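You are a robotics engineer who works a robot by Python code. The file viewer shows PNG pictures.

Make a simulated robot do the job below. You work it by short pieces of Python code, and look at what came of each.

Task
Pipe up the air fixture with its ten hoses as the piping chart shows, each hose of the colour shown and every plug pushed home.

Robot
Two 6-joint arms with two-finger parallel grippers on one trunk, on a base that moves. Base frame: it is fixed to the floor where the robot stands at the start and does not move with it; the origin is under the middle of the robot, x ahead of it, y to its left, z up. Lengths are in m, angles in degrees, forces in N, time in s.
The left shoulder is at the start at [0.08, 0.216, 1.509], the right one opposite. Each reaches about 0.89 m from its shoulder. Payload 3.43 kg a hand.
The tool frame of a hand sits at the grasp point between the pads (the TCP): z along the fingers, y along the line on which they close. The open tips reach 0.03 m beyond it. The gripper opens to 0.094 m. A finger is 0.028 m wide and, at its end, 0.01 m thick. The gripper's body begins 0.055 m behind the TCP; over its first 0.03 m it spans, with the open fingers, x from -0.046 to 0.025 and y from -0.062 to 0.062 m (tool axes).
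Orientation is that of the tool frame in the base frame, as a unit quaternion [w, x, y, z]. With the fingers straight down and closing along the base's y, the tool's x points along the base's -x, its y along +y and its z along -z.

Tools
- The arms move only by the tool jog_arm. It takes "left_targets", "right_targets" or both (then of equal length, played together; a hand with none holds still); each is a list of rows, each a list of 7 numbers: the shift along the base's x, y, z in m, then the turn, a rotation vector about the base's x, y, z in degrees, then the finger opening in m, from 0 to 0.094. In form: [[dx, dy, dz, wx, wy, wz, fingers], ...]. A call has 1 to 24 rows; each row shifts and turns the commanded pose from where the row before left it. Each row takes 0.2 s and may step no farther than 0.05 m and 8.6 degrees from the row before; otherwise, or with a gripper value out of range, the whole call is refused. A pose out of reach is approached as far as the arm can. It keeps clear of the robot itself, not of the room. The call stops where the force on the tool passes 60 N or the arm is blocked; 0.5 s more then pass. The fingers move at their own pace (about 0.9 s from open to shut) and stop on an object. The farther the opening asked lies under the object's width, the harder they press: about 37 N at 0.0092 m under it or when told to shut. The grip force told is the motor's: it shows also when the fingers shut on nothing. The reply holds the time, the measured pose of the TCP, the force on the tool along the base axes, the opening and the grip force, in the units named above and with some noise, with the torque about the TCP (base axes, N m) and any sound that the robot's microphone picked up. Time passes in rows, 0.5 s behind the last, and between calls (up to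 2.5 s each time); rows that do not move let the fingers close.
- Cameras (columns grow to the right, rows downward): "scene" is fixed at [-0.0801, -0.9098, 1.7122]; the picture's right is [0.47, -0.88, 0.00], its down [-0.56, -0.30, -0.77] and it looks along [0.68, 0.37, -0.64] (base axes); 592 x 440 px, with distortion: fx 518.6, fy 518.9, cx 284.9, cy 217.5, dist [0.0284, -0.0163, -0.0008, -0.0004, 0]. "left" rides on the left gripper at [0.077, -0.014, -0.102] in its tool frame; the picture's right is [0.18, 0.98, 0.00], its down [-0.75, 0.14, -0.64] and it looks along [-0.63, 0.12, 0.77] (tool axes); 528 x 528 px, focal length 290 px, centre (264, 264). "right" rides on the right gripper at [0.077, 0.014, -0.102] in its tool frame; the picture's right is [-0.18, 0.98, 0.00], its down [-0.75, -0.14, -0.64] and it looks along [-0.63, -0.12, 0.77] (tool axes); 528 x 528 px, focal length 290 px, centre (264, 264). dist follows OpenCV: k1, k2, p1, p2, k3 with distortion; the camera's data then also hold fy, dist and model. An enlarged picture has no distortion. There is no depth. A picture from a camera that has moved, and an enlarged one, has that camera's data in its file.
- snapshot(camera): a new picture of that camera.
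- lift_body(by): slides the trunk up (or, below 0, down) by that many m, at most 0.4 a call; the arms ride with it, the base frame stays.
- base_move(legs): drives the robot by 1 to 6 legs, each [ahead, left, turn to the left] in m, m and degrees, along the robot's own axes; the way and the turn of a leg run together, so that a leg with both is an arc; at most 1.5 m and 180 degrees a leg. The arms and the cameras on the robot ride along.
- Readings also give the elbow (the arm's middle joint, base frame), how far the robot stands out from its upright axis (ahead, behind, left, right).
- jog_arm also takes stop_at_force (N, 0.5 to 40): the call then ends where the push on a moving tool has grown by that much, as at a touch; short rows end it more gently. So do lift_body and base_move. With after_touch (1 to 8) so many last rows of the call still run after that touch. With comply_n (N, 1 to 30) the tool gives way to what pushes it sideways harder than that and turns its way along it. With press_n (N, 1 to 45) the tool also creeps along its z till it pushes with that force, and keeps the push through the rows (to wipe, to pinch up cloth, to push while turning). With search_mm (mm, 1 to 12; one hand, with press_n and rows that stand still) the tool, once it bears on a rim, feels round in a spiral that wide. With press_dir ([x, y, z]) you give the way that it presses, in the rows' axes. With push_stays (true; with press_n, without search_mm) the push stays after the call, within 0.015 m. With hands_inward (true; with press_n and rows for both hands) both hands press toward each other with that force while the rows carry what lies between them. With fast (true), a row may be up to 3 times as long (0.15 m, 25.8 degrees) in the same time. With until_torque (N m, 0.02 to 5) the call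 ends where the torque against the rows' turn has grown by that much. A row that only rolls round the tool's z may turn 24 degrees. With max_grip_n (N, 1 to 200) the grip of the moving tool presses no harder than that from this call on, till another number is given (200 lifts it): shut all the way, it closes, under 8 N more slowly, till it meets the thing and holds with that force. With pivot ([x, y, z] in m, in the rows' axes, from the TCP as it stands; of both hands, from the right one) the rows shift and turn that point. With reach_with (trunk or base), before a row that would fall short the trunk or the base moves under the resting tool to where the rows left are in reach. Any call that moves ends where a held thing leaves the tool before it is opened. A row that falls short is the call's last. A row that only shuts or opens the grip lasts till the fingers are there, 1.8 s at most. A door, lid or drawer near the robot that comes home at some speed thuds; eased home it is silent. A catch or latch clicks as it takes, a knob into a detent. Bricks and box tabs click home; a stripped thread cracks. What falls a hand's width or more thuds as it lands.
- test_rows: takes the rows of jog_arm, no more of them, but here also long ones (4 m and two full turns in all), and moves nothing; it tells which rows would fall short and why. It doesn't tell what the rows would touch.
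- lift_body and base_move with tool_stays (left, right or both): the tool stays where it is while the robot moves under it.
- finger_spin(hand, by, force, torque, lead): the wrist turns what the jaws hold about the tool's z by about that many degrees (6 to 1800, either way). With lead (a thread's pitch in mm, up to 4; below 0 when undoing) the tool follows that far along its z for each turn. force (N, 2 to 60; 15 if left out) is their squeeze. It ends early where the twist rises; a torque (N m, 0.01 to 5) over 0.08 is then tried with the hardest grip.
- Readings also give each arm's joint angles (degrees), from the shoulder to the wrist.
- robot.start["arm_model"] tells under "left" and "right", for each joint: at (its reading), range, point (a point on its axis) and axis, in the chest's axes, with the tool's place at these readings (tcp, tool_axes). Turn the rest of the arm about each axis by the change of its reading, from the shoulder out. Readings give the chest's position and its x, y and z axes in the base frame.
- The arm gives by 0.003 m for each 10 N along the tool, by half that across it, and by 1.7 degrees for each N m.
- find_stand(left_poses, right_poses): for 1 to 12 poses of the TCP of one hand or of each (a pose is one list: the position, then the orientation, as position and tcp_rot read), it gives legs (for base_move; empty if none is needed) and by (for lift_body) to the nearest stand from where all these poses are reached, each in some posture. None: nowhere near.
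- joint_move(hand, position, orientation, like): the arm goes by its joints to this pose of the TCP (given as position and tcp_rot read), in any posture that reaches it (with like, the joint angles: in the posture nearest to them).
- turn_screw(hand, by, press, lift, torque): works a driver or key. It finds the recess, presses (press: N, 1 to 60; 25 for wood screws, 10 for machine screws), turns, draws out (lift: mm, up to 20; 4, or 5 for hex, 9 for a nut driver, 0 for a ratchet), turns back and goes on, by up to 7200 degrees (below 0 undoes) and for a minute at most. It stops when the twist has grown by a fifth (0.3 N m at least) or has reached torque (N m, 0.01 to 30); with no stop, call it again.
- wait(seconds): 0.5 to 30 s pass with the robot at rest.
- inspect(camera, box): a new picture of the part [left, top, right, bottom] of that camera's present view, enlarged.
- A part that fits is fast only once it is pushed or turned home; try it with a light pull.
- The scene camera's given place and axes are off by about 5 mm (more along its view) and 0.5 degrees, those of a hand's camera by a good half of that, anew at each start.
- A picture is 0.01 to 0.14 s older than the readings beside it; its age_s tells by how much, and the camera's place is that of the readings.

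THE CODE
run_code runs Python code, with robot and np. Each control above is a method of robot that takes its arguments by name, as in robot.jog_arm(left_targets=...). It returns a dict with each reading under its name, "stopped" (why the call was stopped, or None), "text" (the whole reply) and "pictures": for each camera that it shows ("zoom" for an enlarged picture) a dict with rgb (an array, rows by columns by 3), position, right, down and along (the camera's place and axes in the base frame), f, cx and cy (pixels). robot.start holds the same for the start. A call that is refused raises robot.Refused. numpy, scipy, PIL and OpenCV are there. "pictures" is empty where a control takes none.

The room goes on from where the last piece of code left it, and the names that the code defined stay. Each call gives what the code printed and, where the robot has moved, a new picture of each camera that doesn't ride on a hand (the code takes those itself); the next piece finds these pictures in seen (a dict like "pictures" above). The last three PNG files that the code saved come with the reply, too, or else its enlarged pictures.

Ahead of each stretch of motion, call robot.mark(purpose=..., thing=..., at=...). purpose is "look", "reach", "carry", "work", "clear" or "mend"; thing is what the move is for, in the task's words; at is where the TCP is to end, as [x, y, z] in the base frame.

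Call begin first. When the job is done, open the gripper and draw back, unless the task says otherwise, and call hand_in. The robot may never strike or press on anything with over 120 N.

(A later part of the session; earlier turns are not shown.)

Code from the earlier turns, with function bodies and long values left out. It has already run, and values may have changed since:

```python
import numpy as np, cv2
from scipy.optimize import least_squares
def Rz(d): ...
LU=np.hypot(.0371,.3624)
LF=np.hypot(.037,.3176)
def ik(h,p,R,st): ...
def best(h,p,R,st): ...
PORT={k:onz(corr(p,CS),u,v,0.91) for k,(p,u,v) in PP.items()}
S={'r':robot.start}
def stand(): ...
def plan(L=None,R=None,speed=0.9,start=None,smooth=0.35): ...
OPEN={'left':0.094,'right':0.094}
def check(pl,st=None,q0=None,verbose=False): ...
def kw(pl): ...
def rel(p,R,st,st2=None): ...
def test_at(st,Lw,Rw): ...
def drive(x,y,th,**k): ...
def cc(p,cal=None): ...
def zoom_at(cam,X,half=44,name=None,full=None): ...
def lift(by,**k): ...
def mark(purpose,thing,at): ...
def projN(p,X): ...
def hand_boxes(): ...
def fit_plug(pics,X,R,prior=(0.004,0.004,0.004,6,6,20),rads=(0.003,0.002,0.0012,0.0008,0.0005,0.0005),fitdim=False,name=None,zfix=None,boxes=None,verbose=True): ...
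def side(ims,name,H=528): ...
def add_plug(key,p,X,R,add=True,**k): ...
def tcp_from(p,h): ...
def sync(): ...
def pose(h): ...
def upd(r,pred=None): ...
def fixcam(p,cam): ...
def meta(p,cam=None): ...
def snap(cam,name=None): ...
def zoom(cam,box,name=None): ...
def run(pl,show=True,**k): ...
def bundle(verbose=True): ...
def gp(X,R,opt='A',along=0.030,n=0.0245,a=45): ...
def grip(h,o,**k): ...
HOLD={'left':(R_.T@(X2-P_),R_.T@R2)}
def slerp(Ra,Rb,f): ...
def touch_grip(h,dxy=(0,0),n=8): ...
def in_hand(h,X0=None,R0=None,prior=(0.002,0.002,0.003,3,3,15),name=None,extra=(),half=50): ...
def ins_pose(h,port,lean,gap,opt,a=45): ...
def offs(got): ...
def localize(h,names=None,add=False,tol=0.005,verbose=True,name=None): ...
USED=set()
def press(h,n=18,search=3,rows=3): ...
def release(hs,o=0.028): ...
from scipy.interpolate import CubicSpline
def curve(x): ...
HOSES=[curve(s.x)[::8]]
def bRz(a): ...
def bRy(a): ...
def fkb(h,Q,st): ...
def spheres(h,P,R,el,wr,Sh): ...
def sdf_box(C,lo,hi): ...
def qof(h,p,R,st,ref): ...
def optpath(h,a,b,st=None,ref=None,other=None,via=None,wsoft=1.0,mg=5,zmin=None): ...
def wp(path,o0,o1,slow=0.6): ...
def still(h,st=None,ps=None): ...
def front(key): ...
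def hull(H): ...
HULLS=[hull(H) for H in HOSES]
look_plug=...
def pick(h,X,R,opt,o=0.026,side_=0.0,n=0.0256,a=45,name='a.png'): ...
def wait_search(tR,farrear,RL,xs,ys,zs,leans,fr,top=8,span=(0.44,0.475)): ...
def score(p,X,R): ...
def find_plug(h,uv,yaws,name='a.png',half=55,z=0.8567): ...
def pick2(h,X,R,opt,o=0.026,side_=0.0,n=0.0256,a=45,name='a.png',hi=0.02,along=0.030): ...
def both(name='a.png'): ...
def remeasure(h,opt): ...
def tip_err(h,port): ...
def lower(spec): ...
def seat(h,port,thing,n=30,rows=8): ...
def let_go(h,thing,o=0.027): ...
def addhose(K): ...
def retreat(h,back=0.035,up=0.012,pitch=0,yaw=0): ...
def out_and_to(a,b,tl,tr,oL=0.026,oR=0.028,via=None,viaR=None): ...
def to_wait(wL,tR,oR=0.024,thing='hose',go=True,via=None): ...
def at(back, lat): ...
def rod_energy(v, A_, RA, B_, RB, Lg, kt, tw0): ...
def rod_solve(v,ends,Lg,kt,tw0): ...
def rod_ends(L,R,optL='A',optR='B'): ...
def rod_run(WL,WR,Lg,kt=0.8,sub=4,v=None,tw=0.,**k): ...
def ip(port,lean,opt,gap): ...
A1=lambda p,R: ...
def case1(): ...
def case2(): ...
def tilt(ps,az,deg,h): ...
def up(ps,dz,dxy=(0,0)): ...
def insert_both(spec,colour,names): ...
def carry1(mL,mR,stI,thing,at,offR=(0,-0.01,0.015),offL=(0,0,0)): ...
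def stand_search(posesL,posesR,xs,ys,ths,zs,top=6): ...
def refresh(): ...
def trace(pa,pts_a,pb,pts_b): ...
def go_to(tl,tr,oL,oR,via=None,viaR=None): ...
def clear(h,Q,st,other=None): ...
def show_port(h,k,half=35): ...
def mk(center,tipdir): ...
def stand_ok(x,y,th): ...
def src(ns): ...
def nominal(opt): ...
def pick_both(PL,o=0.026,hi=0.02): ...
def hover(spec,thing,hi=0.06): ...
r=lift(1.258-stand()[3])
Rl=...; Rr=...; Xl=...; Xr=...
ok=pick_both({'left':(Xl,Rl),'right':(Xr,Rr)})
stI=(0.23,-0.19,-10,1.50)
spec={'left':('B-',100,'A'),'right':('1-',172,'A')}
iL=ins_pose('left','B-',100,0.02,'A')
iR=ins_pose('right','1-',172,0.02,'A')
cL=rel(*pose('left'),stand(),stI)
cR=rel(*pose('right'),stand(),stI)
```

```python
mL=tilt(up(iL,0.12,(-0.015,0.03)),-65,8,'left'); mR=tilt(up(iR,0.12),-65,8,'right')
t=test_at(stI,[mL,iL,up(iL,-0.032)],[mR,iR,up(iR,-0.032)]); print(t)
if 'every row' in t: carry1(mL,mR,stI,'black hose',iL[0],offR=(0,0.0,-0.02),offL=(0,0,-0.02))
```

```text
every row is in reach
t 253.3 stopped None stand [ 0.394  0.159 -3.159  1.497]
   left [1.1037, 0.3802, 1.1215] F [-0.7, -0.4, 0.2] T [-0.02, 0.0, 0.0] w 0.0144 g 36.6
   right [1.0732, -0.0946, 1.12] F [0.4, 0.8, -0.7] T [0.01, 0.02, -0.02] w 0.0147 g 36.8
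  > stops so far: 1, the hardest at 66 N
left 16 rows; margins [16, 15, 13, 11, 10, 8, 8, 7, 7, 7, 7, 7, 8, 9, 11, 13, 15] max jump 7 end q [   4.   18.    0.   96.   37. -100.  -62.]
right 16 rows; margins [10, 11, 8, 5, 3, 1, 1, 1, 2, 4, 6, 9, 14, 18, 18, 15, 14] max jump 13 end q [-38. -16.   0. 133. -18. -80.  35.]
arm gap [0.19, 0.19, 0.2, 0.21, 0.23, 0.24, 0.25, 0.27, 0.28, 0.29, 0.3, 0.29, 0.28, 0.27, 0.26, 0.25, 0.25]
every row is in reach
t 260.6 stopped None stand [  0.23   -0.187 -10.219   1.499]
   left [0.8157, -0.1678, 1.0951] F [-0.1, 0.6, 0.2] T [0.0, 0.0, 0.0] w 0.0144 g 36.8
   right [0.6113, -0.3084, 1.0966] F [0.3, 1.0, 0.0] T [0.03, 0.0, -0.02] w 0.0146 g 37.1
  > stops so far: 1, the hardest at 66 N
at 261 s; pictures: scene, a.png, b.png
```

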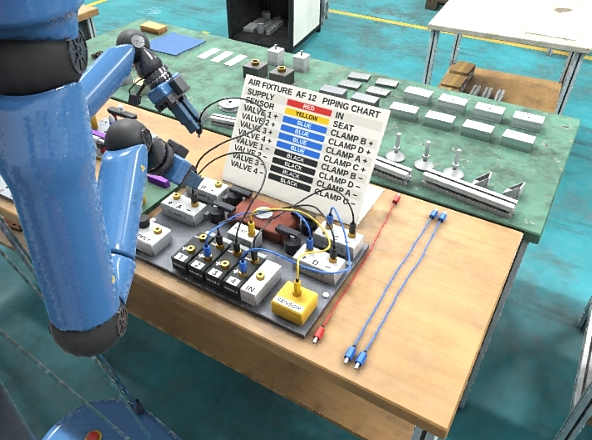

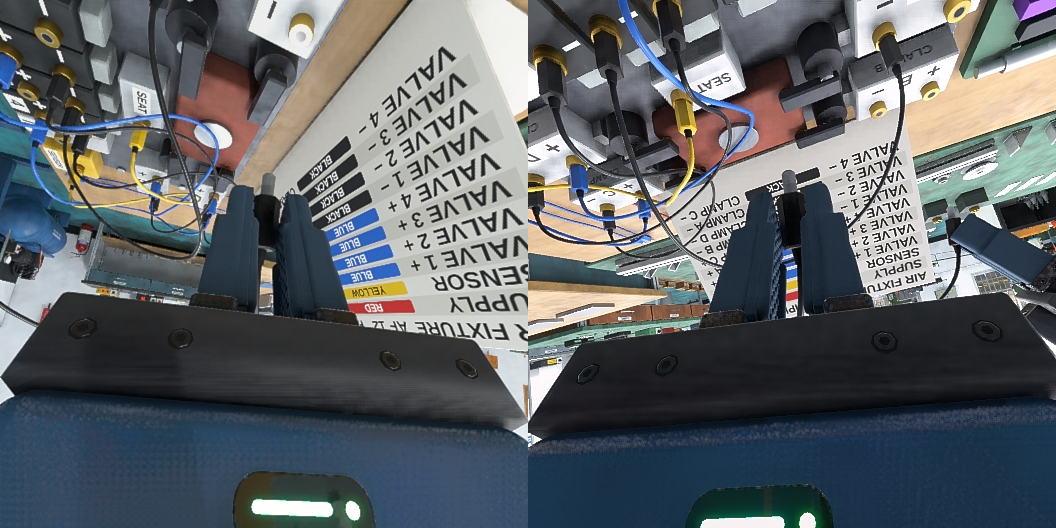

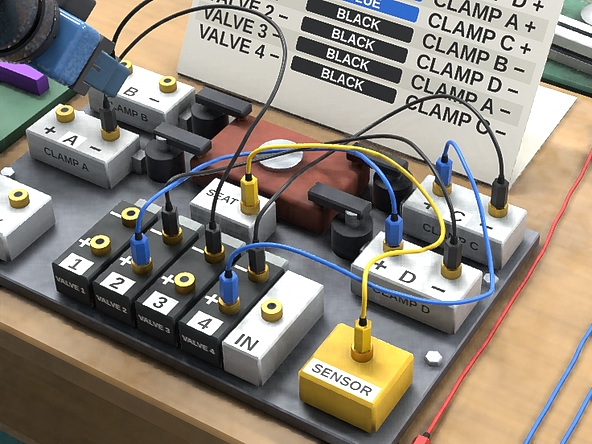

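```python
hover(spec,'black hose')
```

```text
left 5 rows; margins [15, 21, 27, 33, 36, 39] max jump 6 end q [  3.  17.   0.  72.  44. -76. -79.]
right 5 rows; margins [14, 18, 23, 28, 32, 35] max jump 5 end q [-43. -19.   0. 112. -33. -60.  49.]
arm gap [0.25, 0.25, 0.25, 0.25, 0.25, 0.25]
t 262.0 stopped None stand [  0.23   -0.188 -10.219   1.499]
   left [0.8255, -0.1924, 0.9769] F [0.4, -0.6, -0.4] T [0.01, -0.02, -0.02] w 0.0144 g 37.4
   right [0.6099, -0.3064, 0.9751] F [-0.1, 0.3, -0.1] T [0.01, 0.01, 0.0] w 0.0146 g 37.1
  > left joints allow a turn about the tool's z of: [90.0, -250.0]
  > right joints allow a turn about the tool's z of: [120.0, -220.0]
  > stops so far: 1, the hardest at 66 N
   est left [ 0.826  -0.1922  0.9761] err [-1.4 -0.3  0.9] [ 0.22 -0.06 -0.05]
   est right [ 0.6099 -0.3058  0.976 ] err [-0.3 -0.3  0.1] [0.21 0.17 0.03]
localize left [-0.3 -0.4  0.1] [-0.  0.  0.] {'B+': 0.1}
fit [ 0.8306 -0.2182  0.9454] axis [ 0.004  0.017 -1.   ] shift(plug axes) [-0.1  0.2  0. ] [-0.7 -0.3 -0. ] sd [0.06 0.32 0.12] [0.8 0.2 0.8] inl [(124, 0.9)] 
in tool left [ 0.0036 -0.0001  0.0402] axis [ 0.723 -0.007  0.691] u [ 0.01 -1.   -0.02]
localize right [-1.3 -0.3 -0.9] [0.03 0.05 0.01] {'B+': 0.0, 'B-': 0.2, '1+': 0.2, '1-': 0.2, '3+': 0.4}
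fit [ 0.6334 -0.3096  0.9437] axis [-0.024 -0.002 -1.   ] shift(plug axes) [-0.2 -0.3 -0. ] [ 1.1 -0.5 -0.1] sd [0.06 0.32 0.11] [0.8 0.3 0.8] inl [(133, 0.89)] 
in tool right [ 0.0041 -0.      0.04  ] axis [ 0.718 -0.002  0.696] u [ 0.  1. -0.]
at 263 s; pictures: scene, c.png, a.png, b.png
```

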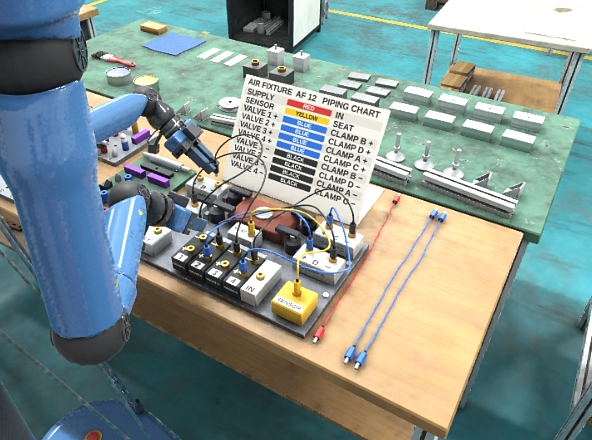

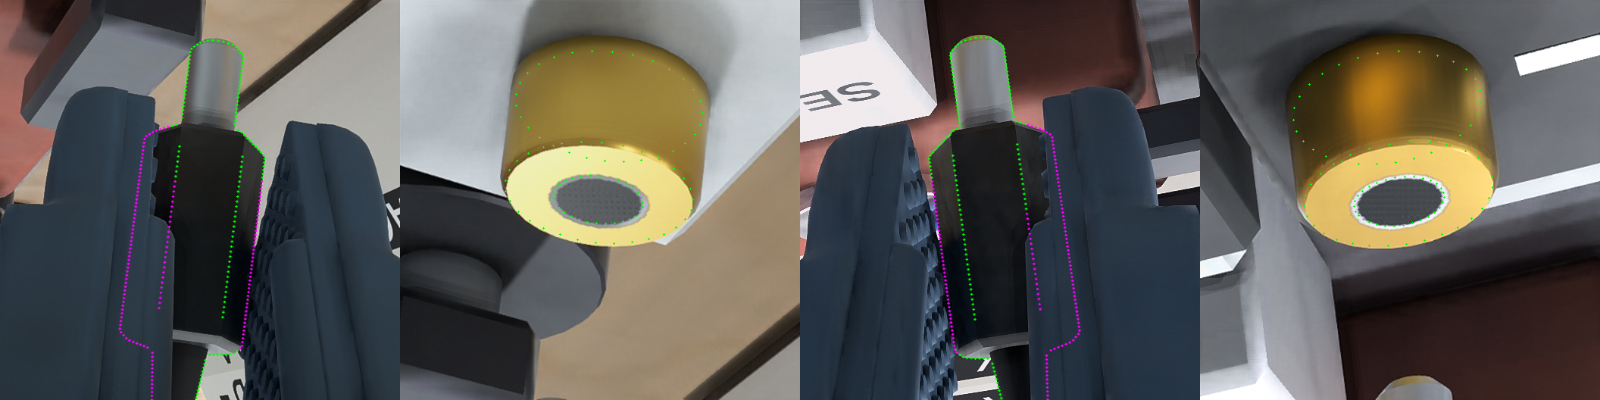

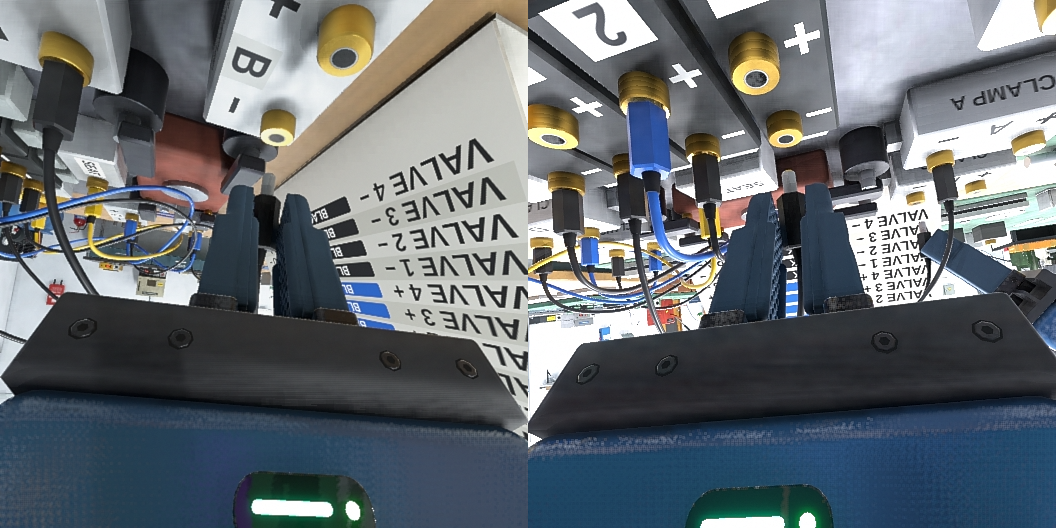

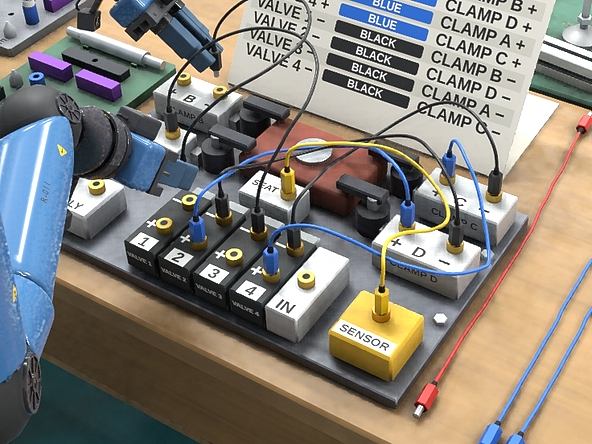

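```python
ok=insert_both(spec,'black',{'left':'CLAMP B -','right':'VALVE 1 -'}); print(ok,USED); both(); zoom('scene',[110,120,400,335],'b.png')
```

```text
t 263.5 stopped None stand [  0.23   -0.189 -10.219   1.499]
   left [0.8273, -0.1911, 0.9571] F [0.4, -0.5, 0.5] T [0.02, -0.02, 0.0] w 0.0144 g 37.0
   right [0.6103, -0.3065, 0.9579] F [-0.4, 0.5, -0.2] T [0.01, -0.01, 0.03] w 0.0146 g 37.4
  > left joints allow a turn about the tool's z of: [90.0, -250.0]
  > right joints allow a turn about the tool's z of: [120.0, -220.0]
  > stops so far: 1, the hardest at 66 N
   est left [ 0.8273 -0.1915  0.9568] err [-0.2  0.1 -0. ] [-0.04  0.04  0.1 ]
   est right [ 0.61   -0.3056  0.9576] err [ 0.1 -0.1  0.2] [-0.08 -0.08 -0.01]
localize left [ 0.1 -0.1  0. ] [ 0. -0. -0.] {'B+': 0.0}
tip err [-0.2  0.   2. ]
t 265.2 stopped None stand [  0.223  -0.188 -10.224   1.497]
   left [0.8285, -0.1912, 0.943] F [-4.6, -2.3, 28.1] T [-0.62, 0.07, -0.09] w 0.0144 g 37.4
   right [0.6075, -0.3058, 0.9591] F [-0.7, -0.9, -0.3] T [-0.01, -0.01, 0.02] w 0.0146 g 37.3
  > left joints allow a turn about the tool's z of: [80.0, -260.0]
  > heard: snap
  > stops so far: 1, the hardest at 66 N
front-port [ 1.1 -0.9  0.3] SNAP
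t 266.4 stopped None stand [  0.229  -0.188 -10.212   1.498]
   left [0.8255, -0.1906, 0.9387] F [0.3, -0.2, 0.3] T [-0.01, -0.04, 0.02] w 0.0274 g 0.0
   right [0.6084, -0.3065, 0.9591] F [-0.3, 0.2, -0.7] T [0.0, 0.0, 0.02] w 0.0146 g 36.6
  > left joints allow a turn about the tool's z of: [80.0, -250.0]
  > stops so far: 1, the hardest at 66 N
localize right [-0.1  0.2 -0.9] [ 0.04 -0.01  0.02] {'1+': 0.5, '3+': 0.4}
tip err [-0.  -0.5  2.5]
t 268.3 stopped None stand [  0.225  -0.188 -10.23    1.498]
   left [0.8244, -0.1895, 0.9404] F [0.3, -0.5, 0.5] T [-0.03, 0.0, 0.0] w 0.0274 g 0.1
   right [0.6104, -0.3045, 0.9404] F [-1.5, -4.6, 31.7] T [-0.23, -0.6, -0.16] w 0.0147 g 36.8
  > right joints allow a turn about the tool's z of: [110.0, -230.0]
  > heard: snap
  > stops so far: 1, the hardest at 66 N
front-port [ 2.6  0.4 -0.5] SNAP
t 269.5 stopped None stand [  0.231  -0.187 -10.219   1.496]
   left [0.8269, -0.1891, 0.938] F [-0.6, -0.1, 0.6] T [0.02, -0.02, -0.01] w 0.0274 g 0.0
   right [0.6092, -0.3072, 0.9407] F [-0.8, 0.5, -0.5] T [0.03, -0.01, -0.02] w 0.0274 g 0.0
  > right joints allow a turn about the tool's z of: [110.0, -220.0]
  > stops so far: 1, the hardest at 66 N
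True {'2+', 'C-', '2-', '4+', 'D-', 'C+', 'SEAT', '1-', 'A-', 'D+', 'B-', 'SENSOR', '4-', '3-'}
at 270 s; pictures: scene, a.png, b.png
```

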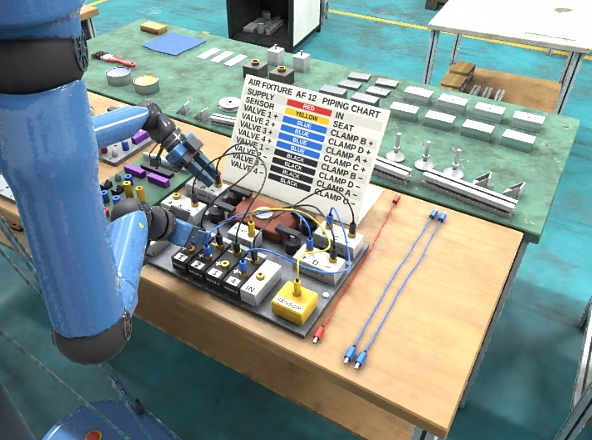

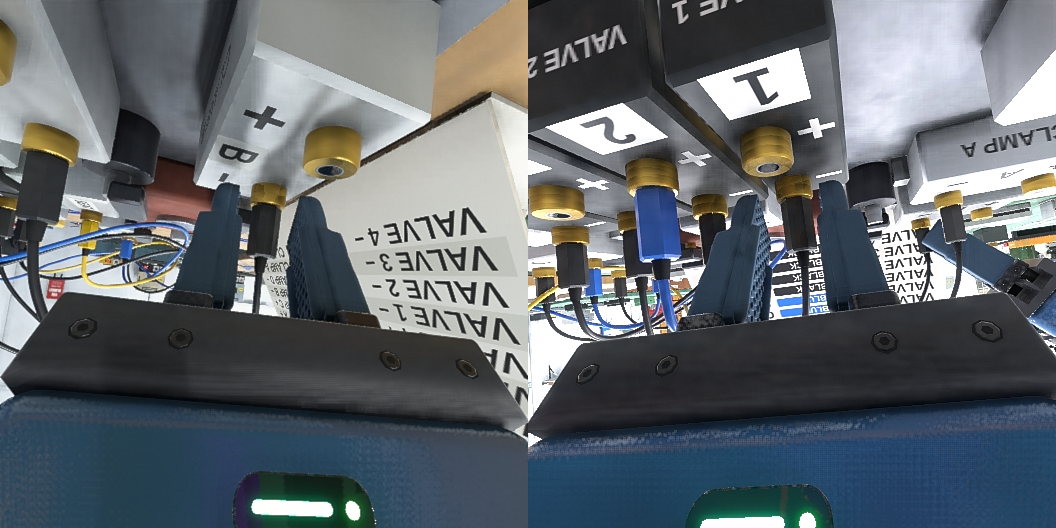

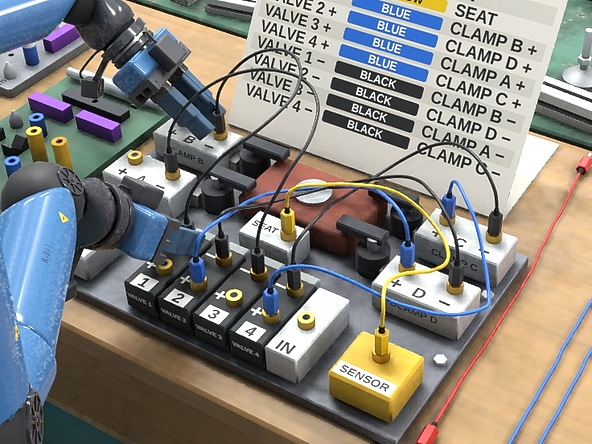

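```python
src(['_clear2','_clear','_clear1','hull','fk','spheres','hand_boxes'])
for k in ('b1n','b1f','b2n','b2f','redn','redf'): X,R=front(k); print(k,X.round(4),R[:,2].round(3))
print(LU,LF)
```

```text
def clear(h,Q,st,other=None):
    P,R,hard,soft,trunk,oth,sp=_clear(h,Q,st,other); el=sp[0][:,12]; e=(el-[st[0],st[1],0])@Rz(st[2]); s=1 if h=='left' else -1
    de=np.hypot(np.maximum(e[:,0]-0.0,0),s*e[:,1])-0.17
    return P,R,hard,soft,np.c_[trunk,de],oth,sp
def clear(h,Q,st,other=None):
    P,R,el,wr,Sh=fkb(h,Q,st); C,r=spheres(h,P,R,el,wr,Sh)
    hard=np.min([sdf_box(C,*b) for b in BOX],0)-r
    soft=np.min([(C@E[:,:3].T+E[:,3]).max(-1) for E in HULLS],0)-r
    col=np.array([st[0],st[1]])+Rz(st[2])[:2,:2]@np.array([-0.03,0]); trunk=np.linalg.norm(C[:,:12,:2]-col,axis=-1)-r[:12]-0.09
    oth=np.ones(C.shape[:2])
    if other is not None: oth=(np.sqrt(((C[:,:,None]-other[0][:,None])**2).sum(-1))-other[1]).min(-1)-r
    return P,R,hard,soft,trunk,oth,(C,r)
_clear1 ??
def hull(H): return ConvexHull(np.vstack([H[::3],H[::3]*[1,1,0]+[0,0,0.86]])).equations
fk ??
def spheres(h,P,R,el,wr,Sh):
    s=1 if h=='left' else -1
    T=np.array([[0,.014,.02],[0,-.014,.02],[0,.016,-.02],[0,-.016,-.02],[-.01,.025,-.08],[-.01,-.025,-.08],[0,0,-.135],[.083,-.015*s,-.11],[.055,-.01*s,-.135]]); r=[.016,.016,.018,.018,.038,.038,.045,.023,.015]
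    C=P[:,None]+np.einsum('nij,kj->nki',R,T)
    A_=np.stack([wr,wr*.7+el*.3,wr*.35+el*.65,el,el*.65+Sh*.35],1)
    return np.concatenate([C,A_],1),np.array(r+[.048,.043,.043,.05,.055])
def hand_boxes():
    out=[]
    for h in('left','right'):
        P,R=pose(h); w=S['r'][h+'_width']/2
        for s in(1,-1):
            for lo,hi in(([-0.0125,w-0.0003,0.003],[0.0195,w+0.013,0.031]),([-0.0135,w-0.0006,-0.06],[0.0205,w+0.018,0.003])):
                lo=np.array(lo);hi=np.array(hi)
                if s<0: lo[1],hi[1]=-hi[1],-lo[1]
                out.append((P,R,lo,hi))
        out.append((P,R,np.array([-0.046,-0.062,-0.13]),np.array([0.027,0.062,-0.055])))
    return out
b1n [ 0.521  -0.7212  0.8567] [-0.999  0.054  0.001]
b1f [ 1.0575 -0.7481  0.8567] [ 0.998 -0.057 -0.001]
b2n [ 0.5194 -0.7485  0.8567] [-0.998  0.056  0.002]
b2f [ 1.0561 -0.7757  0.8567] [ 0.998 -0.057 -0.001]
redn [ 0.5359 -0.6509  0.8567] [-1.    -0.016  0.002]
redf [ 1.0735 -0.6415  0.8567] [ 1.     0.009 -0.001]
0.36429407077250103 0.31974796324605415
at 270 s; pictures: none, as the robot has not moved
```

```python
HOSES[:]=[]; HULLS[:]=[]
addhose([[0.587,-0.354,0.948],[0.605,-0.357,0.972],[0.67,-0.352,0.965],[0.75,-0.36,0.95],[0.785,-0.42,0.955],[0.76,-0.49,0.975],[0.73,-0.53,0.975],[0.717,-0.544,0.948]])
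addhose([[0.628,-0.452,0.948],[0.645,-0.452,0.977],[0.72,-0.45,0.975],[0.81,-0.46,0.97],[0.865,-0.51,0.98],[0.864,-0.56,0.99],[0.829,-0.601,0.98],[0.812,-0.609,0.948]])
addhose([[0.633,-0.357,0.948],[0.65,-0.357,0.97],[0.713,-0.371,0.96],[0.772,-0.414,0.96],[0.795,-0.481,0.97],[0.774,-0.549,0.985],[0.731,-0.596,0.98],[0.714,-0.604,0.948]])
addhose([[0.582,-0.45,0.948],[0.59,-0.475,0.983],[0.598,-0.555,0.976],[0.632,-0.627,0.95],[0.69,-0.66,0.935],[0.75,-0.63,0.95],[0.8,-0.565,0.98],[0.815,-0.549,0.948]])
addhose([PORT['SEAT']+[0,0,0.036],[0.70,-0.412,0.984],[0.748,-0.476,0.975],[0.755,-0.55,0.95],[0.70,-0.58,0.945],[0.64,-0.575,0.968],PORT['SENSOR']+[0,0,0.036]])
addhose([[0.734,-0.213,0.948],[0.745,-0.222,1.0],[0.785,-0.28,1.05],[0.79,-0.35,1.06],[0.73,-0.41,1.05],[0.65,-0.415,1.0],[0.63,-0.405,0.948]])
addhose([[0.832,-0.218,0.948],[0.835,-0.235,1.0],[0.83,-0.30,1.055],[0.78,-0.36,1.07],[0.70,-0.36,1.06],[0.648,-0.325,1.0],[0.635,-0.309,0.948]])
refresh()
def pair_eval(st,PLs,PRs):
    "min joint margin and clearances for simultaneous poses"
    m=[];o_=[];so=[];ha=[];tr_=[];qs=[]
    for a,b in zip(PLs,PRs):
        sl=ik('left',*a,st); sr=ik('right',*b,st)
        if not sl or not sr: return None
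        sl=[s for s in sl if s[0][5]<0][0]; sr=[s for s in sr if s[0][5]<0][0]
        if min(sl[1],sr[1])<0: return None
        cr=clear('right',sr[0][None],st); cl=clear('left',sl[0][None],st,cr[-1]); m+=[sl[1],sr[1]]; o_.append(cl[5].min()); so.append(min(cl[3][:,4:].min(),cr[3][:,4:].min())); ha.append(min(cl[2][:,9:].min(),cr[2][:,9:].min())); tr_.append(min(cl[4].min(),cr[4].min())); qs.append((sl[0],sr[0]))
    return min(m),min(o_),min(so),min(ha),min(tr_),qs[0]
res=[]
for opt in 'AB':
  gL=gp(*front('b1f'),opt,n=0.0256); gR=gp(*front('b1n'),'A',n=0.0256)
  for x in (0.2,0.25,0.29,0.32,0.35):
    for y in np.arange(-0.85,-0.44,0.04):
      for th in (10,0,-10,-20,-30,-40,-50):
        if not stand_ok(x,y,th): continue
        for z in (1.3,1.36,1.42,1.48,1.52):
            e=pair_eval((x,y,th,z),[gL,up(gL,0.035)],[gR,up(gR,0.035)])
            if e: res.append((opt,(x,round(y,2),th,z))+e)
res.sort(key=lambda r:-min(r[2]/200,r[3],r[6]+0.02)); print(len(res))
for r_ in res[:14]: print(r_[0],r_[1],'mg %.0f oth %.3f soft %.3f hard %.3f trunk %.3f'%r_[2:7],r_[7][0].round(),r_[7][1].round())
```

```text
0
at 270 s; pictures: none, as the robot has not moved
```

```python
for opt in 'AB':
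    gL=gp(*front('b1f'),opt,n=0.0256); print('left far',opt)
    stand_search([gL,up(gL,0.035)],[],[0.25,0.29,0.32,0.35,0.37],np.arange(-0.9,-0.44,0.04),[10,0,-10,-20,-30,-40,-50],[1.2,1.25,1.3,1.36,1.42,1.48],top=4)
gR=gp(*front('b1n'),'A',n=0.0256); print('right near')
o=stand_search([],[gR,up(gR,0.035)],[0.1,0.15,0.2,0.25,0.29,0.32,0.35,0.37],np.arange(-0.9,-0.2,0.04),[10,0,-10,-20,-30,-40,-50],[1.3,1.36,1.42,1.48,1.52],top=8)
print(ik('right',*gR,o[0][1])[0][0].round())
```

```text
left far A
39.7 [  0.32  -0.5  -50.     1.42] [41. 40.]
38.4 [  0.32  -0.54 -40.     1.42] [38. 39.]
38.1 [  0.32  -0.46 -50.     1.36] [42. 38.]
37.2 [  0.29  -0.46 -50.     1.36] [40. 37.]
left far B
54.0 [  0.32  -0.58 -50.     1.42] [54. 58.]
53.3 [  0.25  -0.62 -50.     1.36] [56. 53.]
51.3 [  0.29  -0.58 -40.     1.36] [51. 51.]
51.3 [  0.25  -0.58 -50.     1.36] [51. 53.]
right near
9.2 [ 0.37 -0.22 10.    1.52] [15.  9.]
8.2 [ 0.35 -0.22 10.    1.52] [15.  8.]
7.6 [ 0.25 -0.22 10.    1.52] [11.  8.]
7.2 [ 0.32 -0.22 10.    1.52] [14.  7.]
6.9 [ 0.29 -0.22 10.    1.52] [14.  7.]
6.2 [ 0.37 -0.26 10.    1.52] [12.  6.]
6.2 [ 0.37 -0.22  0.    1.52] [13.  6.]
5.9 [  0.29  -0.22 -10.     1.52] [6. 6.]
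[  66.    8.    0.   63.  -35. -100.  -50.]
at 270 s; pictures: none, as the robot has not moved
```

```python
pa=zoom('scene',[150,130,310,249],'a.png')
def fit_arch(P0,P1,pics,L=0.467,init=None,n=9):
    "smooth curve of length L between two upright plugs through picture points"
    P0=np.array(P0)+[0,0,0.0355]; P1=np.array(P1)+[0,0,0.0355]; t=np.linspace(0,1,n); ts=np.linspace(0,1,120)
    X0=np.array(init) if init is not None else None
    K0=CubicSpline(np.linspace(0,1,len(X0)),X0)(t)[1:-1]
    def cur(x): return CubicSpline(t,np.vstack([P0,x.reshape(-1,3),P1]),bc_type=((1,np.array([0,0,L])),(1,np.array([0,0,-L]))))(ts)
    def f(x):
        C=cur(x); d=np.linalg.norm(np.diff(C,axis=0),axis=1); o=[(d-L/119)[::4]/0.0003,np.diff(C,2,axis=0)[::3].ravel()/0.0004]
        for p,uv in pics:
            q=projN(cc(p),C); A_=q[:-1]; D=np.diff(q,axis=0); uv=np.array(uv,float)
            s=np.clip(((uv[:,None]-A_)*D).sum(-1)/(D*D).sum(-1),0,1); o.append(np.linalg.norm(A_+s[...,None]*D-uv[:,None],axis=-1).min(1)/2)
        return np.concatenate(o)
    s=least_squares(f,K0.ravel(),x_scale=0.01,max_nfev=60); C=cur(s.x); print('cost %.1f'%s.cost,'top',C[C[:,2].argmax()].round(3),C[::17].round(3).tolist()); return C
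```

```text
at 270 s; pictures: a.png
```

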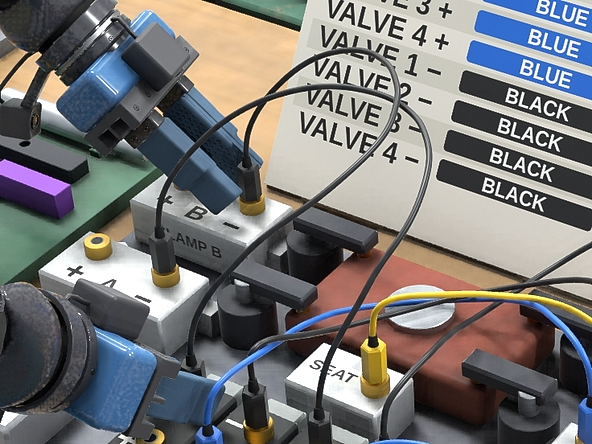

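```python
C3=fit_arch(PORT['A-'],PORT['3-'],[(pa,[(162,200),(180,160),(220,122),(270,96),(330,86),(385,95),(420,120),(430,160),(415,210),(380,270),(345,330),(325,375)])],init=HOSES[5][::7])
C4=fit_arch(PORT['B-'],PORT['1-'],[(pa,[(247,135),(265,95),(305,62),(350,49),(385,62),(398,95),(385,135),(345,177),(290,218),(240,257),(205,300),(192,335)])],init=HOSES[6][::7])
HOSES[5:]=[]; HULLS[5:]=[]; addhose(C3[::17]); addhose(C4[::17])
stP=(0.345,-0.53,-1.5,1.497)
Xn,Rn=front('b1n'); Xf,Rf=front('b1f'); gn=gp(Xn,Rn,'A',n=0.0256); gf=gp(Xf,Rf,'B',n=0.0256)
print([round(float(best('left',*up(gn,dz),stP)),1) for dz in(0,0.035,0.07)],[round(float(best('right',*up(gf,dz),stP)),1) for dz in(0,0.035,0.07)])
print(ik('left',*gn,stP)[0][0].round(),ik('right',*gf,stP)[0][0].round(),S['r']['left_joint angles'],S['r']['right_joint angles'])
park=(np.array([0.86,-1.0,1.0]),Rz(-20)@gf[1]); print(ik('right',*park,stP)[0][0].round())
for z in (1.42,1.45,1.47,1.497): print(z,[round(float(best('left',*up(gn,dz),stP[:3]+(z,))),1) for dz in(0,0.035,0.07)],[round(float(best('right',*up(gf,dz),stP[:3]+(z,))),1) for dz in(0,0.035,0.07)])
```

```text
cost 4.2 top [ 0.786 -0.374  1.065] [[0.734, -0.213, 0.948], [0.752, -0.234, 1.007], [0.777, -0.281, 1.046], [0.79, -0.344, 1.064], [0.767, -0.404, 1.063], [0.71, -0.427, 1.044], [0.656, -0.419, 1.006], [0.631, -0.405, 0.948]]
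cost 3.3 top [ 0.813 -0.353  1.067] [[0.832, -0.218, 0.948], [0.837, -0.241, 1.009], [0.841, -0.293, 1.05], [0.815, -0.35, 1.067], [0.759, -0.38, 1.06], [0.698, -0.365, 1.042], [0.655, -0.329, 1.006], [0.635, -0.309, 0.948]]
[0.4, 14.4, 7.5] [18.4, 31.4, 41.1]
[-56.  35.   0.  25.  35. -90.  44.] [ -3.  25.   0.  43.  -8. -23.  11.] [3.5, 18.2, 0.0, 63.1, 47.0, -71.7, -85.0] [-44.0, -19.0, 0.0, 105.0, -36.3, -54.4, 55.0]
[ 31.   1.   0.  97.   8. -54. -11.]
1.42 [6.3, 0.7, -4.3] [42.8, 50.3, 56.8]
1.45 [11.9, 5.5, -0.0] [35.0, 43.9, 51.3]
1.47 [16.3, 9.0, 3.0] [28.8, 39.0, 47.2]
1.497 [0.4, 14.4, 7.5] [18.4, 31.4, 41.1]
at 270 s; pictures: none, as the robot has not moved
```

```python
def pick_stand(gn,gf,zs,top=8):
    res=[]
    for x in np.arange(0.28,0.371,0.01):
      for y in np.arange(-0.6,-0.44,0.01):
        for th in np.arange(-14,5,2):
            if not stand_ok(x,y,th) or np.hypot(x-0.524,y+0.88)<0.372: continue
            for z in zs:
                st=(x,y,th,z); s=[ik('left',*up(gn,dz),st) for dz in(0,0.035)]
                if not all(s): continue
                m=[k[0][1] for k in s]+[best('right',*gf,st)]; j1=s[0][0][0][0] if s[0][0][0][5]<0 else s[0][1][0][0]
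                res.append((min(min(m),(j1+58)*3),st,m,j1))
    res.sort(key=lambda t:-t[0])
    for r_ in res[:top]: print(round(r_[0],1),np.round(r_[1],3),np.round(r_[2]),round(r_[3]))
    return res
o=pick_stand(gn,gf,[stand()[3]])
```

```text
13.8 [ 0.36  -0.52  -8.     1.496] [15. 14. 14.] -53
12.9 [ 0.36  -0.53  -8.     1.496] [19. 13. 14.] -53
12.4 [ 0.35  -0.53  -6.     1.496] [14. 13. 12.] -53
12.2 [ 0.35  -0.54  -4.     1.496] [15. 12. 16.] -54
12.0 [ 0.36  -0.54  -6.     1.496] [19. 12. 17.] -53
11.9 [ 0.35  -0.54  -6.     1.496] [18. 12. 12.] -52
11.7 [ 0.36  -0.54  -8.     1.496] [19. 12. 13.] -52
11.7 [ 0.36  -0.53  -6.     1.496] [16. 13. 18.] -54
at 270 s; pictures: none, as the robot has not moved
```

```python
stP=(0.353,-0.535,-5,1.496)
def sweep(st0,st1,qL,qR,n=15):
    o=[]
    for f_ in np.linspace(0,1,n):
        st=tuple(np.array(st0)*(1-f_)+np.array(st1)*f_); cl=clear('left',qL[None],st); cr=clear('right',qR[None],st); o.append([cl[2].min(),cl[3].min(),cr[2].min(),cr[3].min()])
    return np.min(o,0).round(3)
tl=up(gn,0.035); park=(np.array([0.86,-1.0,1.02]),Rz(-20)@gf[1])
a=retreat('left',0.045,0.012); b=retreat('right',0.045,0.015)
res=[]
for x in (0.62,0.66,0.70,0.74):
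  for y in (-0.45,-0.40,-0.35):
    for z in (1.13,1.15,1.17):
      for f_ in (0,0.15,0.3,0.45):
        R=slerp(Rz(5)@a[1],tl[1],f_); s=ik('left',np.array([x,y,z]),R,stP)
        if s and s[0][1]>3:
            q=[k for k in s if k[0][5]<0][0][0]; c=clear('left',q[None],stP); res.append((min(s[0][1]/200,c[3].min(),c[4].min()),x,y,z,f_,s[0][1],c[3].min(),q))
res.sort(key=lambda t:-t[0])
for r_ in res[:8]: print(np.round(r_[:7],3),r_[7].round())
```

```text
[ 0.037  0.74  -0.45   1.15   0.     7.361  0.05 ] [  10.  -10.    0.  136.   48. -108.  -56.]
[ 0.032  0.74  -0.45   1.13   0.    10.206  0.032] [  10.  -12.    0.  134.   47. -105.  -60.]
[ 0.031  0.7   -0.45   1.13   0.     7.587  0.044] [  11.  -19.    0.  139.   48. -104.  -61.]
[ 0.024  0.7   -0.45   1.15   0.     4.896  0.063] [  11.  -17.    0.  142.   48. -107.  -58.]
[ 0.022  0.74  -0.45   1.17   0.     4.486  0.065] [  10.   -8.    0.  139.   50. -111.  -53.]
[ 0.015  0.7   -0.45   1.13   0.15   3.008  0.04 ] [   3.  -14.    0.  141.   36. -112.  -43.]
at 270 s; pictures: none, as the robot has not moved
```

```python
park=(np.array([0.86,-1.0,1.05]),Rz(-20)@gf[1])
mL=rel(np.array([0.725,-0.45,1.14]),Rz(5)@a[1],stP); mR=rel(*park,stP); print(mL[0],mR[0])
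pl=out_and_to(a,b,mL,mR,oL=0.024,oR=0.026,viaR=[(0.25,(0.55,-0.36,1.07),0.01)])
print(sweep(stand(),stP,qof('left',*mL,stand(),np.array([10,-10,0,136,48,-108,-56])),qof('right',*mR,stand(),np.array([31,1,0,97,8,-54,-11]))))
```

```text
[ 0.60878941 -0.13608889  1.1405    ] [ 0.69320265 -0.69608836  1.0505    ]
right clear: hard 0.057 soft 0.019 trunk 0.037 other 1.000 mid [[0.55, -0.34, 1.05], [0.56, -0.39, 1.08], [0.59, -0.45, 1.08], [0.63, -0.53, 1.07], [0.66, -0.61, 1.06]]
left clear: hard 0.042 soft 0.024 trunk 0.040 other 0.193 mid [[0.79, -0.15, 1.01], [0.75, -0.15, 1.03], [0.72, -0.15, 1.06], [0.68, -0.14, 1.09], [0.65, -0.14, 1.11]]
left 13 rows; margins [39, 39, 34, 31, 28, 25, 22, 19, 17, 15, 13, 12, 10, 9] max jump 8 end q [  10.  -13.    0.  137.   48. -106.  -59.]
right 13 rows; margins [42, 36, 29, 21, 14, 10, 10, 13, 17, 21, 26, 32, 37, 42] max jump 12 end q [ 26.   2.   0. 105.   6. -63.  -8.]
arm gap [0.25, 0.26, 0.28, 0.29, 0.3, 0.31, 0.32, 0.34, 0.37, 0.4, 0.42, 0.42, 0.42, 0.42]
every row is in reach
[[ 0.826 -0.19   0.938  0.609 -0.307  0.941]
 [ 0.815 -0.162  0.979  0.577 -0.309  0.992]
 [ 0.777 -0.153  1.014  0.557 -0.353  1.055]
 [ 0.729 -0.148  1.05   0.58  -0.43   1.078]
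 [ 0.689 -0.144  1.08   0.618 -0.512  1.071]
 [ 0.653 -0.14   1.107  0.654 -0.594  1.061]
 [ 0.621 -0.137  1.131  0.683 -0.667  1.053]]
[0.161 0.045 0.101 0.068]
at 270 s; pictures: scene
```

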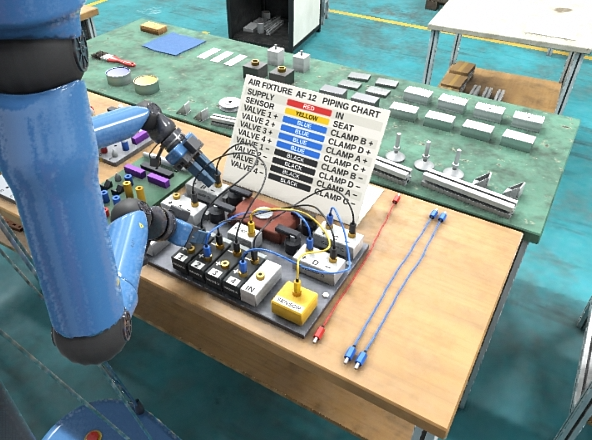

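```python
mark('clear','black hose',mL[0]); r=run(pl); both(); zoom('scene',[110,120,400,335],'b.png')
if not r['stopped']:
    mark('reach','blue hose',gn[0]); r=drive(*stP[:3]); both('c.png')
```

```text
t 272.8 stopped None stand [  0.23   -0.188 -10.219   1.497]
   left [0.6081, -0.1356, 1.1402] F [0.9, 0.2, -0.1] T [0.01, 0.01, 0.01] w 0.0242 g 0.1
   right [0.6913, -0.6951, 1.0508] F [-0.5, -0.4, 0.5] T [0.02, 0.0, -0.01] w 0.026 g 0.0
  > left joints allow a turn about the tool's z of: [110.0, -230.0]
  > right joints allow a turn about the tool's z of: [180.0, -160.0]
  > stops so far: 1, the hardest at 66 N
   est left [ 0.6085 -0.1358  1.1396] err [-0.3  0.3 -0.9] [-0.09 -0.24  0.28]
   est right [ 0.6918 -0.6956  1.0507] err [-1.4  0.5  0.2] [-0.17 -0.17  0.04]
t 275.4 stopped None stand [ 0.351 -0.532 -5.06   1.499]
   left [0.7225, -0.4482, 1.1405] F [0.5, 0.8, -0.8] T [-0.05, -0.02, 0.0] w 0.0242 g 0.1
   right [0.8567, -0.9973, 1.0525] F [-0.5, -0.5, 0.1] T [-0.02, 0.0, -0.01] w 0.026 g 0.0
  > stops so far: 1, the hardest at 66 N
at 275 s; pictures: scene, a.png, b.png, c.png
```

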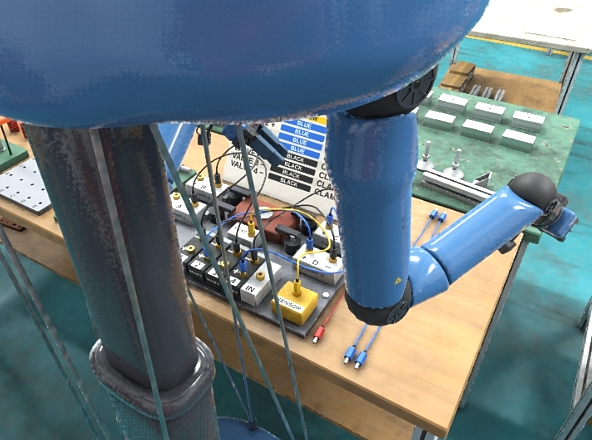

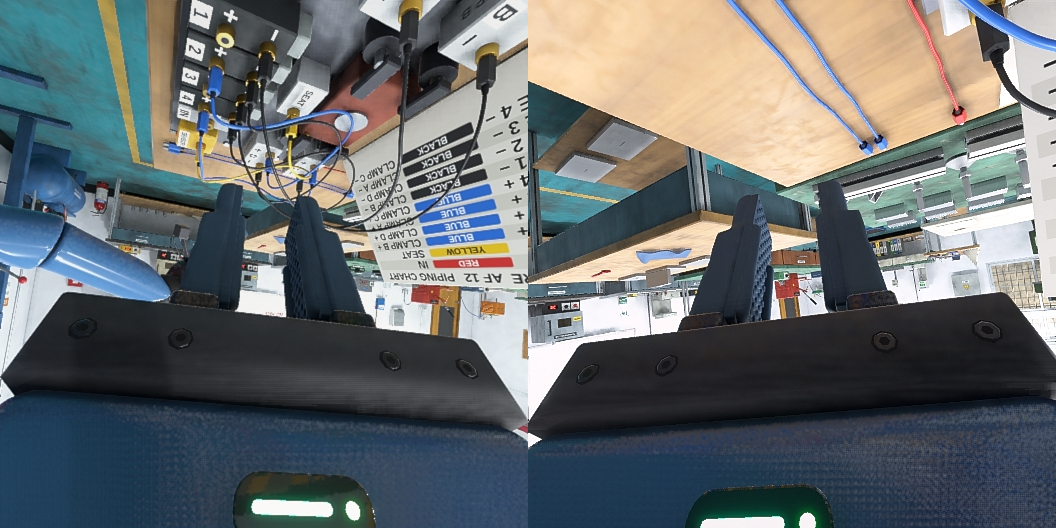

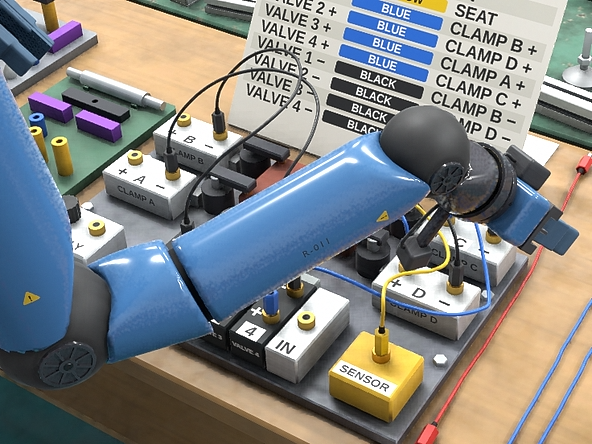

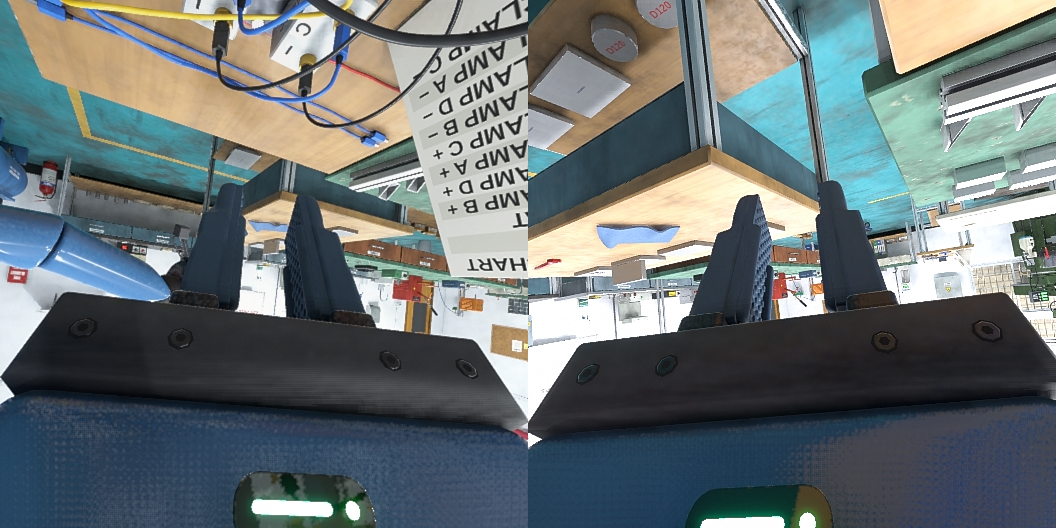

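```python
def left_to(tl,o,via=None,go=True):
    pl_,spl,_=optpath('left',pose('left'),tl,other=still('right'),via=via); pl=plan(L=wp(pl_,OPEN['left'],o)); check(pl); t=robot.test_rows(**{k:v[:24] for k,v in kw(pl).items()})['text']; print(t); S['ok']='every row' in t
    print(np.round([a[0] for a in pl['left'][1]][::2],3).tolist()); return pl
tl=up(gn,0.035,(0,0.0019)); pl=left_to(tl,0.022)
```

```text
left clear: hard 0.042 soft 0.017 trunk 0.028 other 0.077 mid [[0.71, -0.5, 1.11], [0.68, -0.55, 1.07], [0.66, -0.61, 1.04], [0.63, -0.66, 1.0], [0.59, -0.7, 0.96]]
left 15 rows; margins [10, 11, 11, 11, 10, 8, 7, 6, 5, 5, 5, 6, 8, 10, 11, 13] max jump 10 end q [ -54.   23.    0.   52.   37. -102.   54.]
every row is in reach
[[0.723, -0.447, 1.14], [0.709, -0.491, 1.11], [0.691, -0.538, 1.08], [0.669, -0.586, 1.051], [0.643, -0.633, 1.021], [0.616, -0.67, 0.989], [0.587, -0.698, 0.954], [0.561, -0.716, 0.927]]
at 275 s; pictures: scene
```

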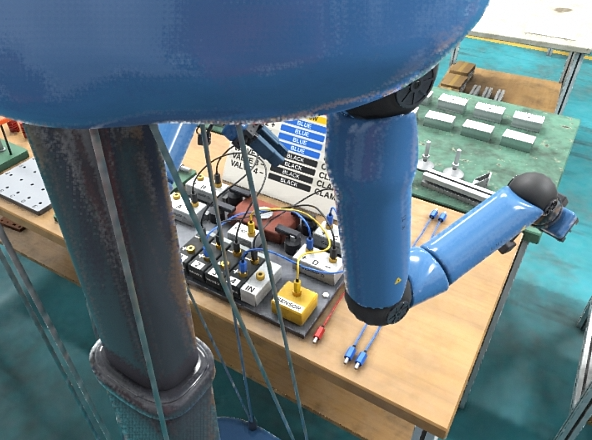

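```python
r=run(pl); both('a.png')
if not r['stopped']:
    Xn,Rn=look_plug('left',Xn,Rn,name='b.png')
```

```text
t 278.9 stopped None stand [ 0.352 -0.535 -5.071  1.497]
   left [0.5524, -0.7217, 0.9181] F [-0.7, 0.6, -0.2] T [-0.02, -0.03, 0.0] w 0.0224 g 0.0
   right [0.8579, -0.9994, 1.0506] F [0.3, 0.2, -0.2] T [0.0, -0.02, -0.04] w 0.026 g 0.0
  > left joints allow a turn about the tool's z of: [220.0, -110.0]
  > stops so far: 1, the hardest at 66 N
   est left [ 0.5514 -0.722   0.9181] err [ 0.5 -1.1  0.8] [0.03 0.17 0.06]
fit [ 0.5197 -0.7239  0.8567] axis [-1.     0.005  0.001] shift(plug axes) [ 2.8 -0.   1.1] [-0.   2.8  0. ] sd [0.04 0.05 0.08] [0.5 0.2 0.8] inl [(154, 0.88)]
at 279 s; pictures: scene, a.png, b.png
```

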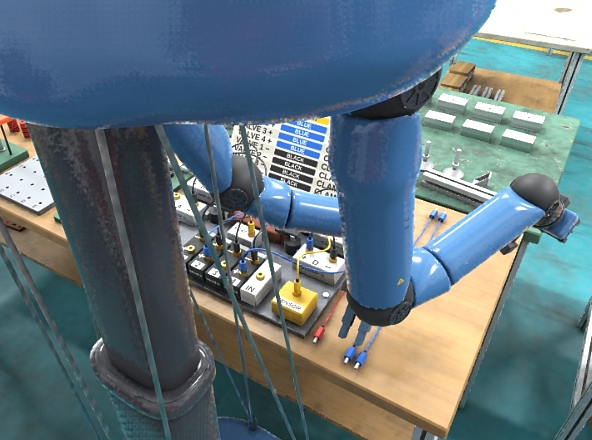

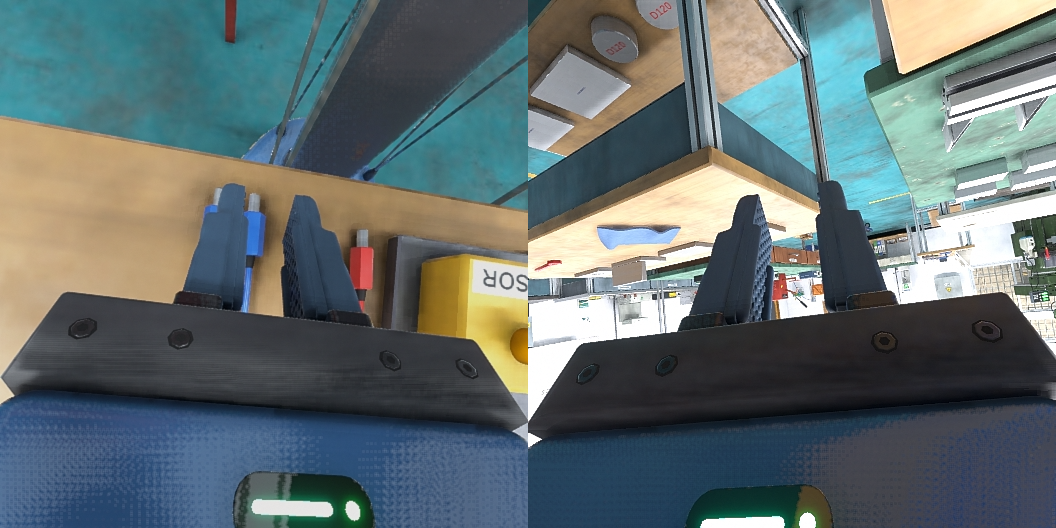

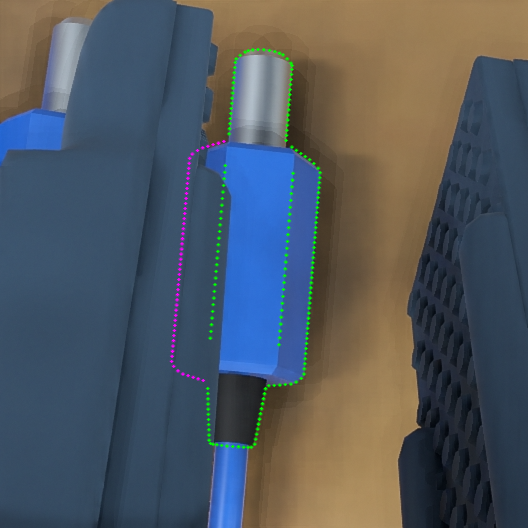

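```python
p=zoom_at('left',Xn-0.012*Rn[:,2]+[0,-0.012,0],half=50,name='c.png')
X2,R2=fit_plug([p],front('b2n')[0]+[-0.001,-0.0025,0],Rn,prior=(0.003,0.004,0.003,0.5,3,3),zfix=0.8567,name='b.png',rads=(0.002,0.0012,0.0008,0.0005)); print('gap',Xn[1]-X2[1]-0.016)
```

```text
fit [ 0.5186 -0.7486  0.8567] axis [-1.     0.015  0.001] shift(plug axes) [-2.4  0.  -0.2] [-0.  -0.6 -0.1] sd [0.55 0.05 0.18] [0.5 2.9 3. ] inl [(9, 1.0)] 
gap 0.008662294313236854
at 279 s; pictures: c.png, b.png
```

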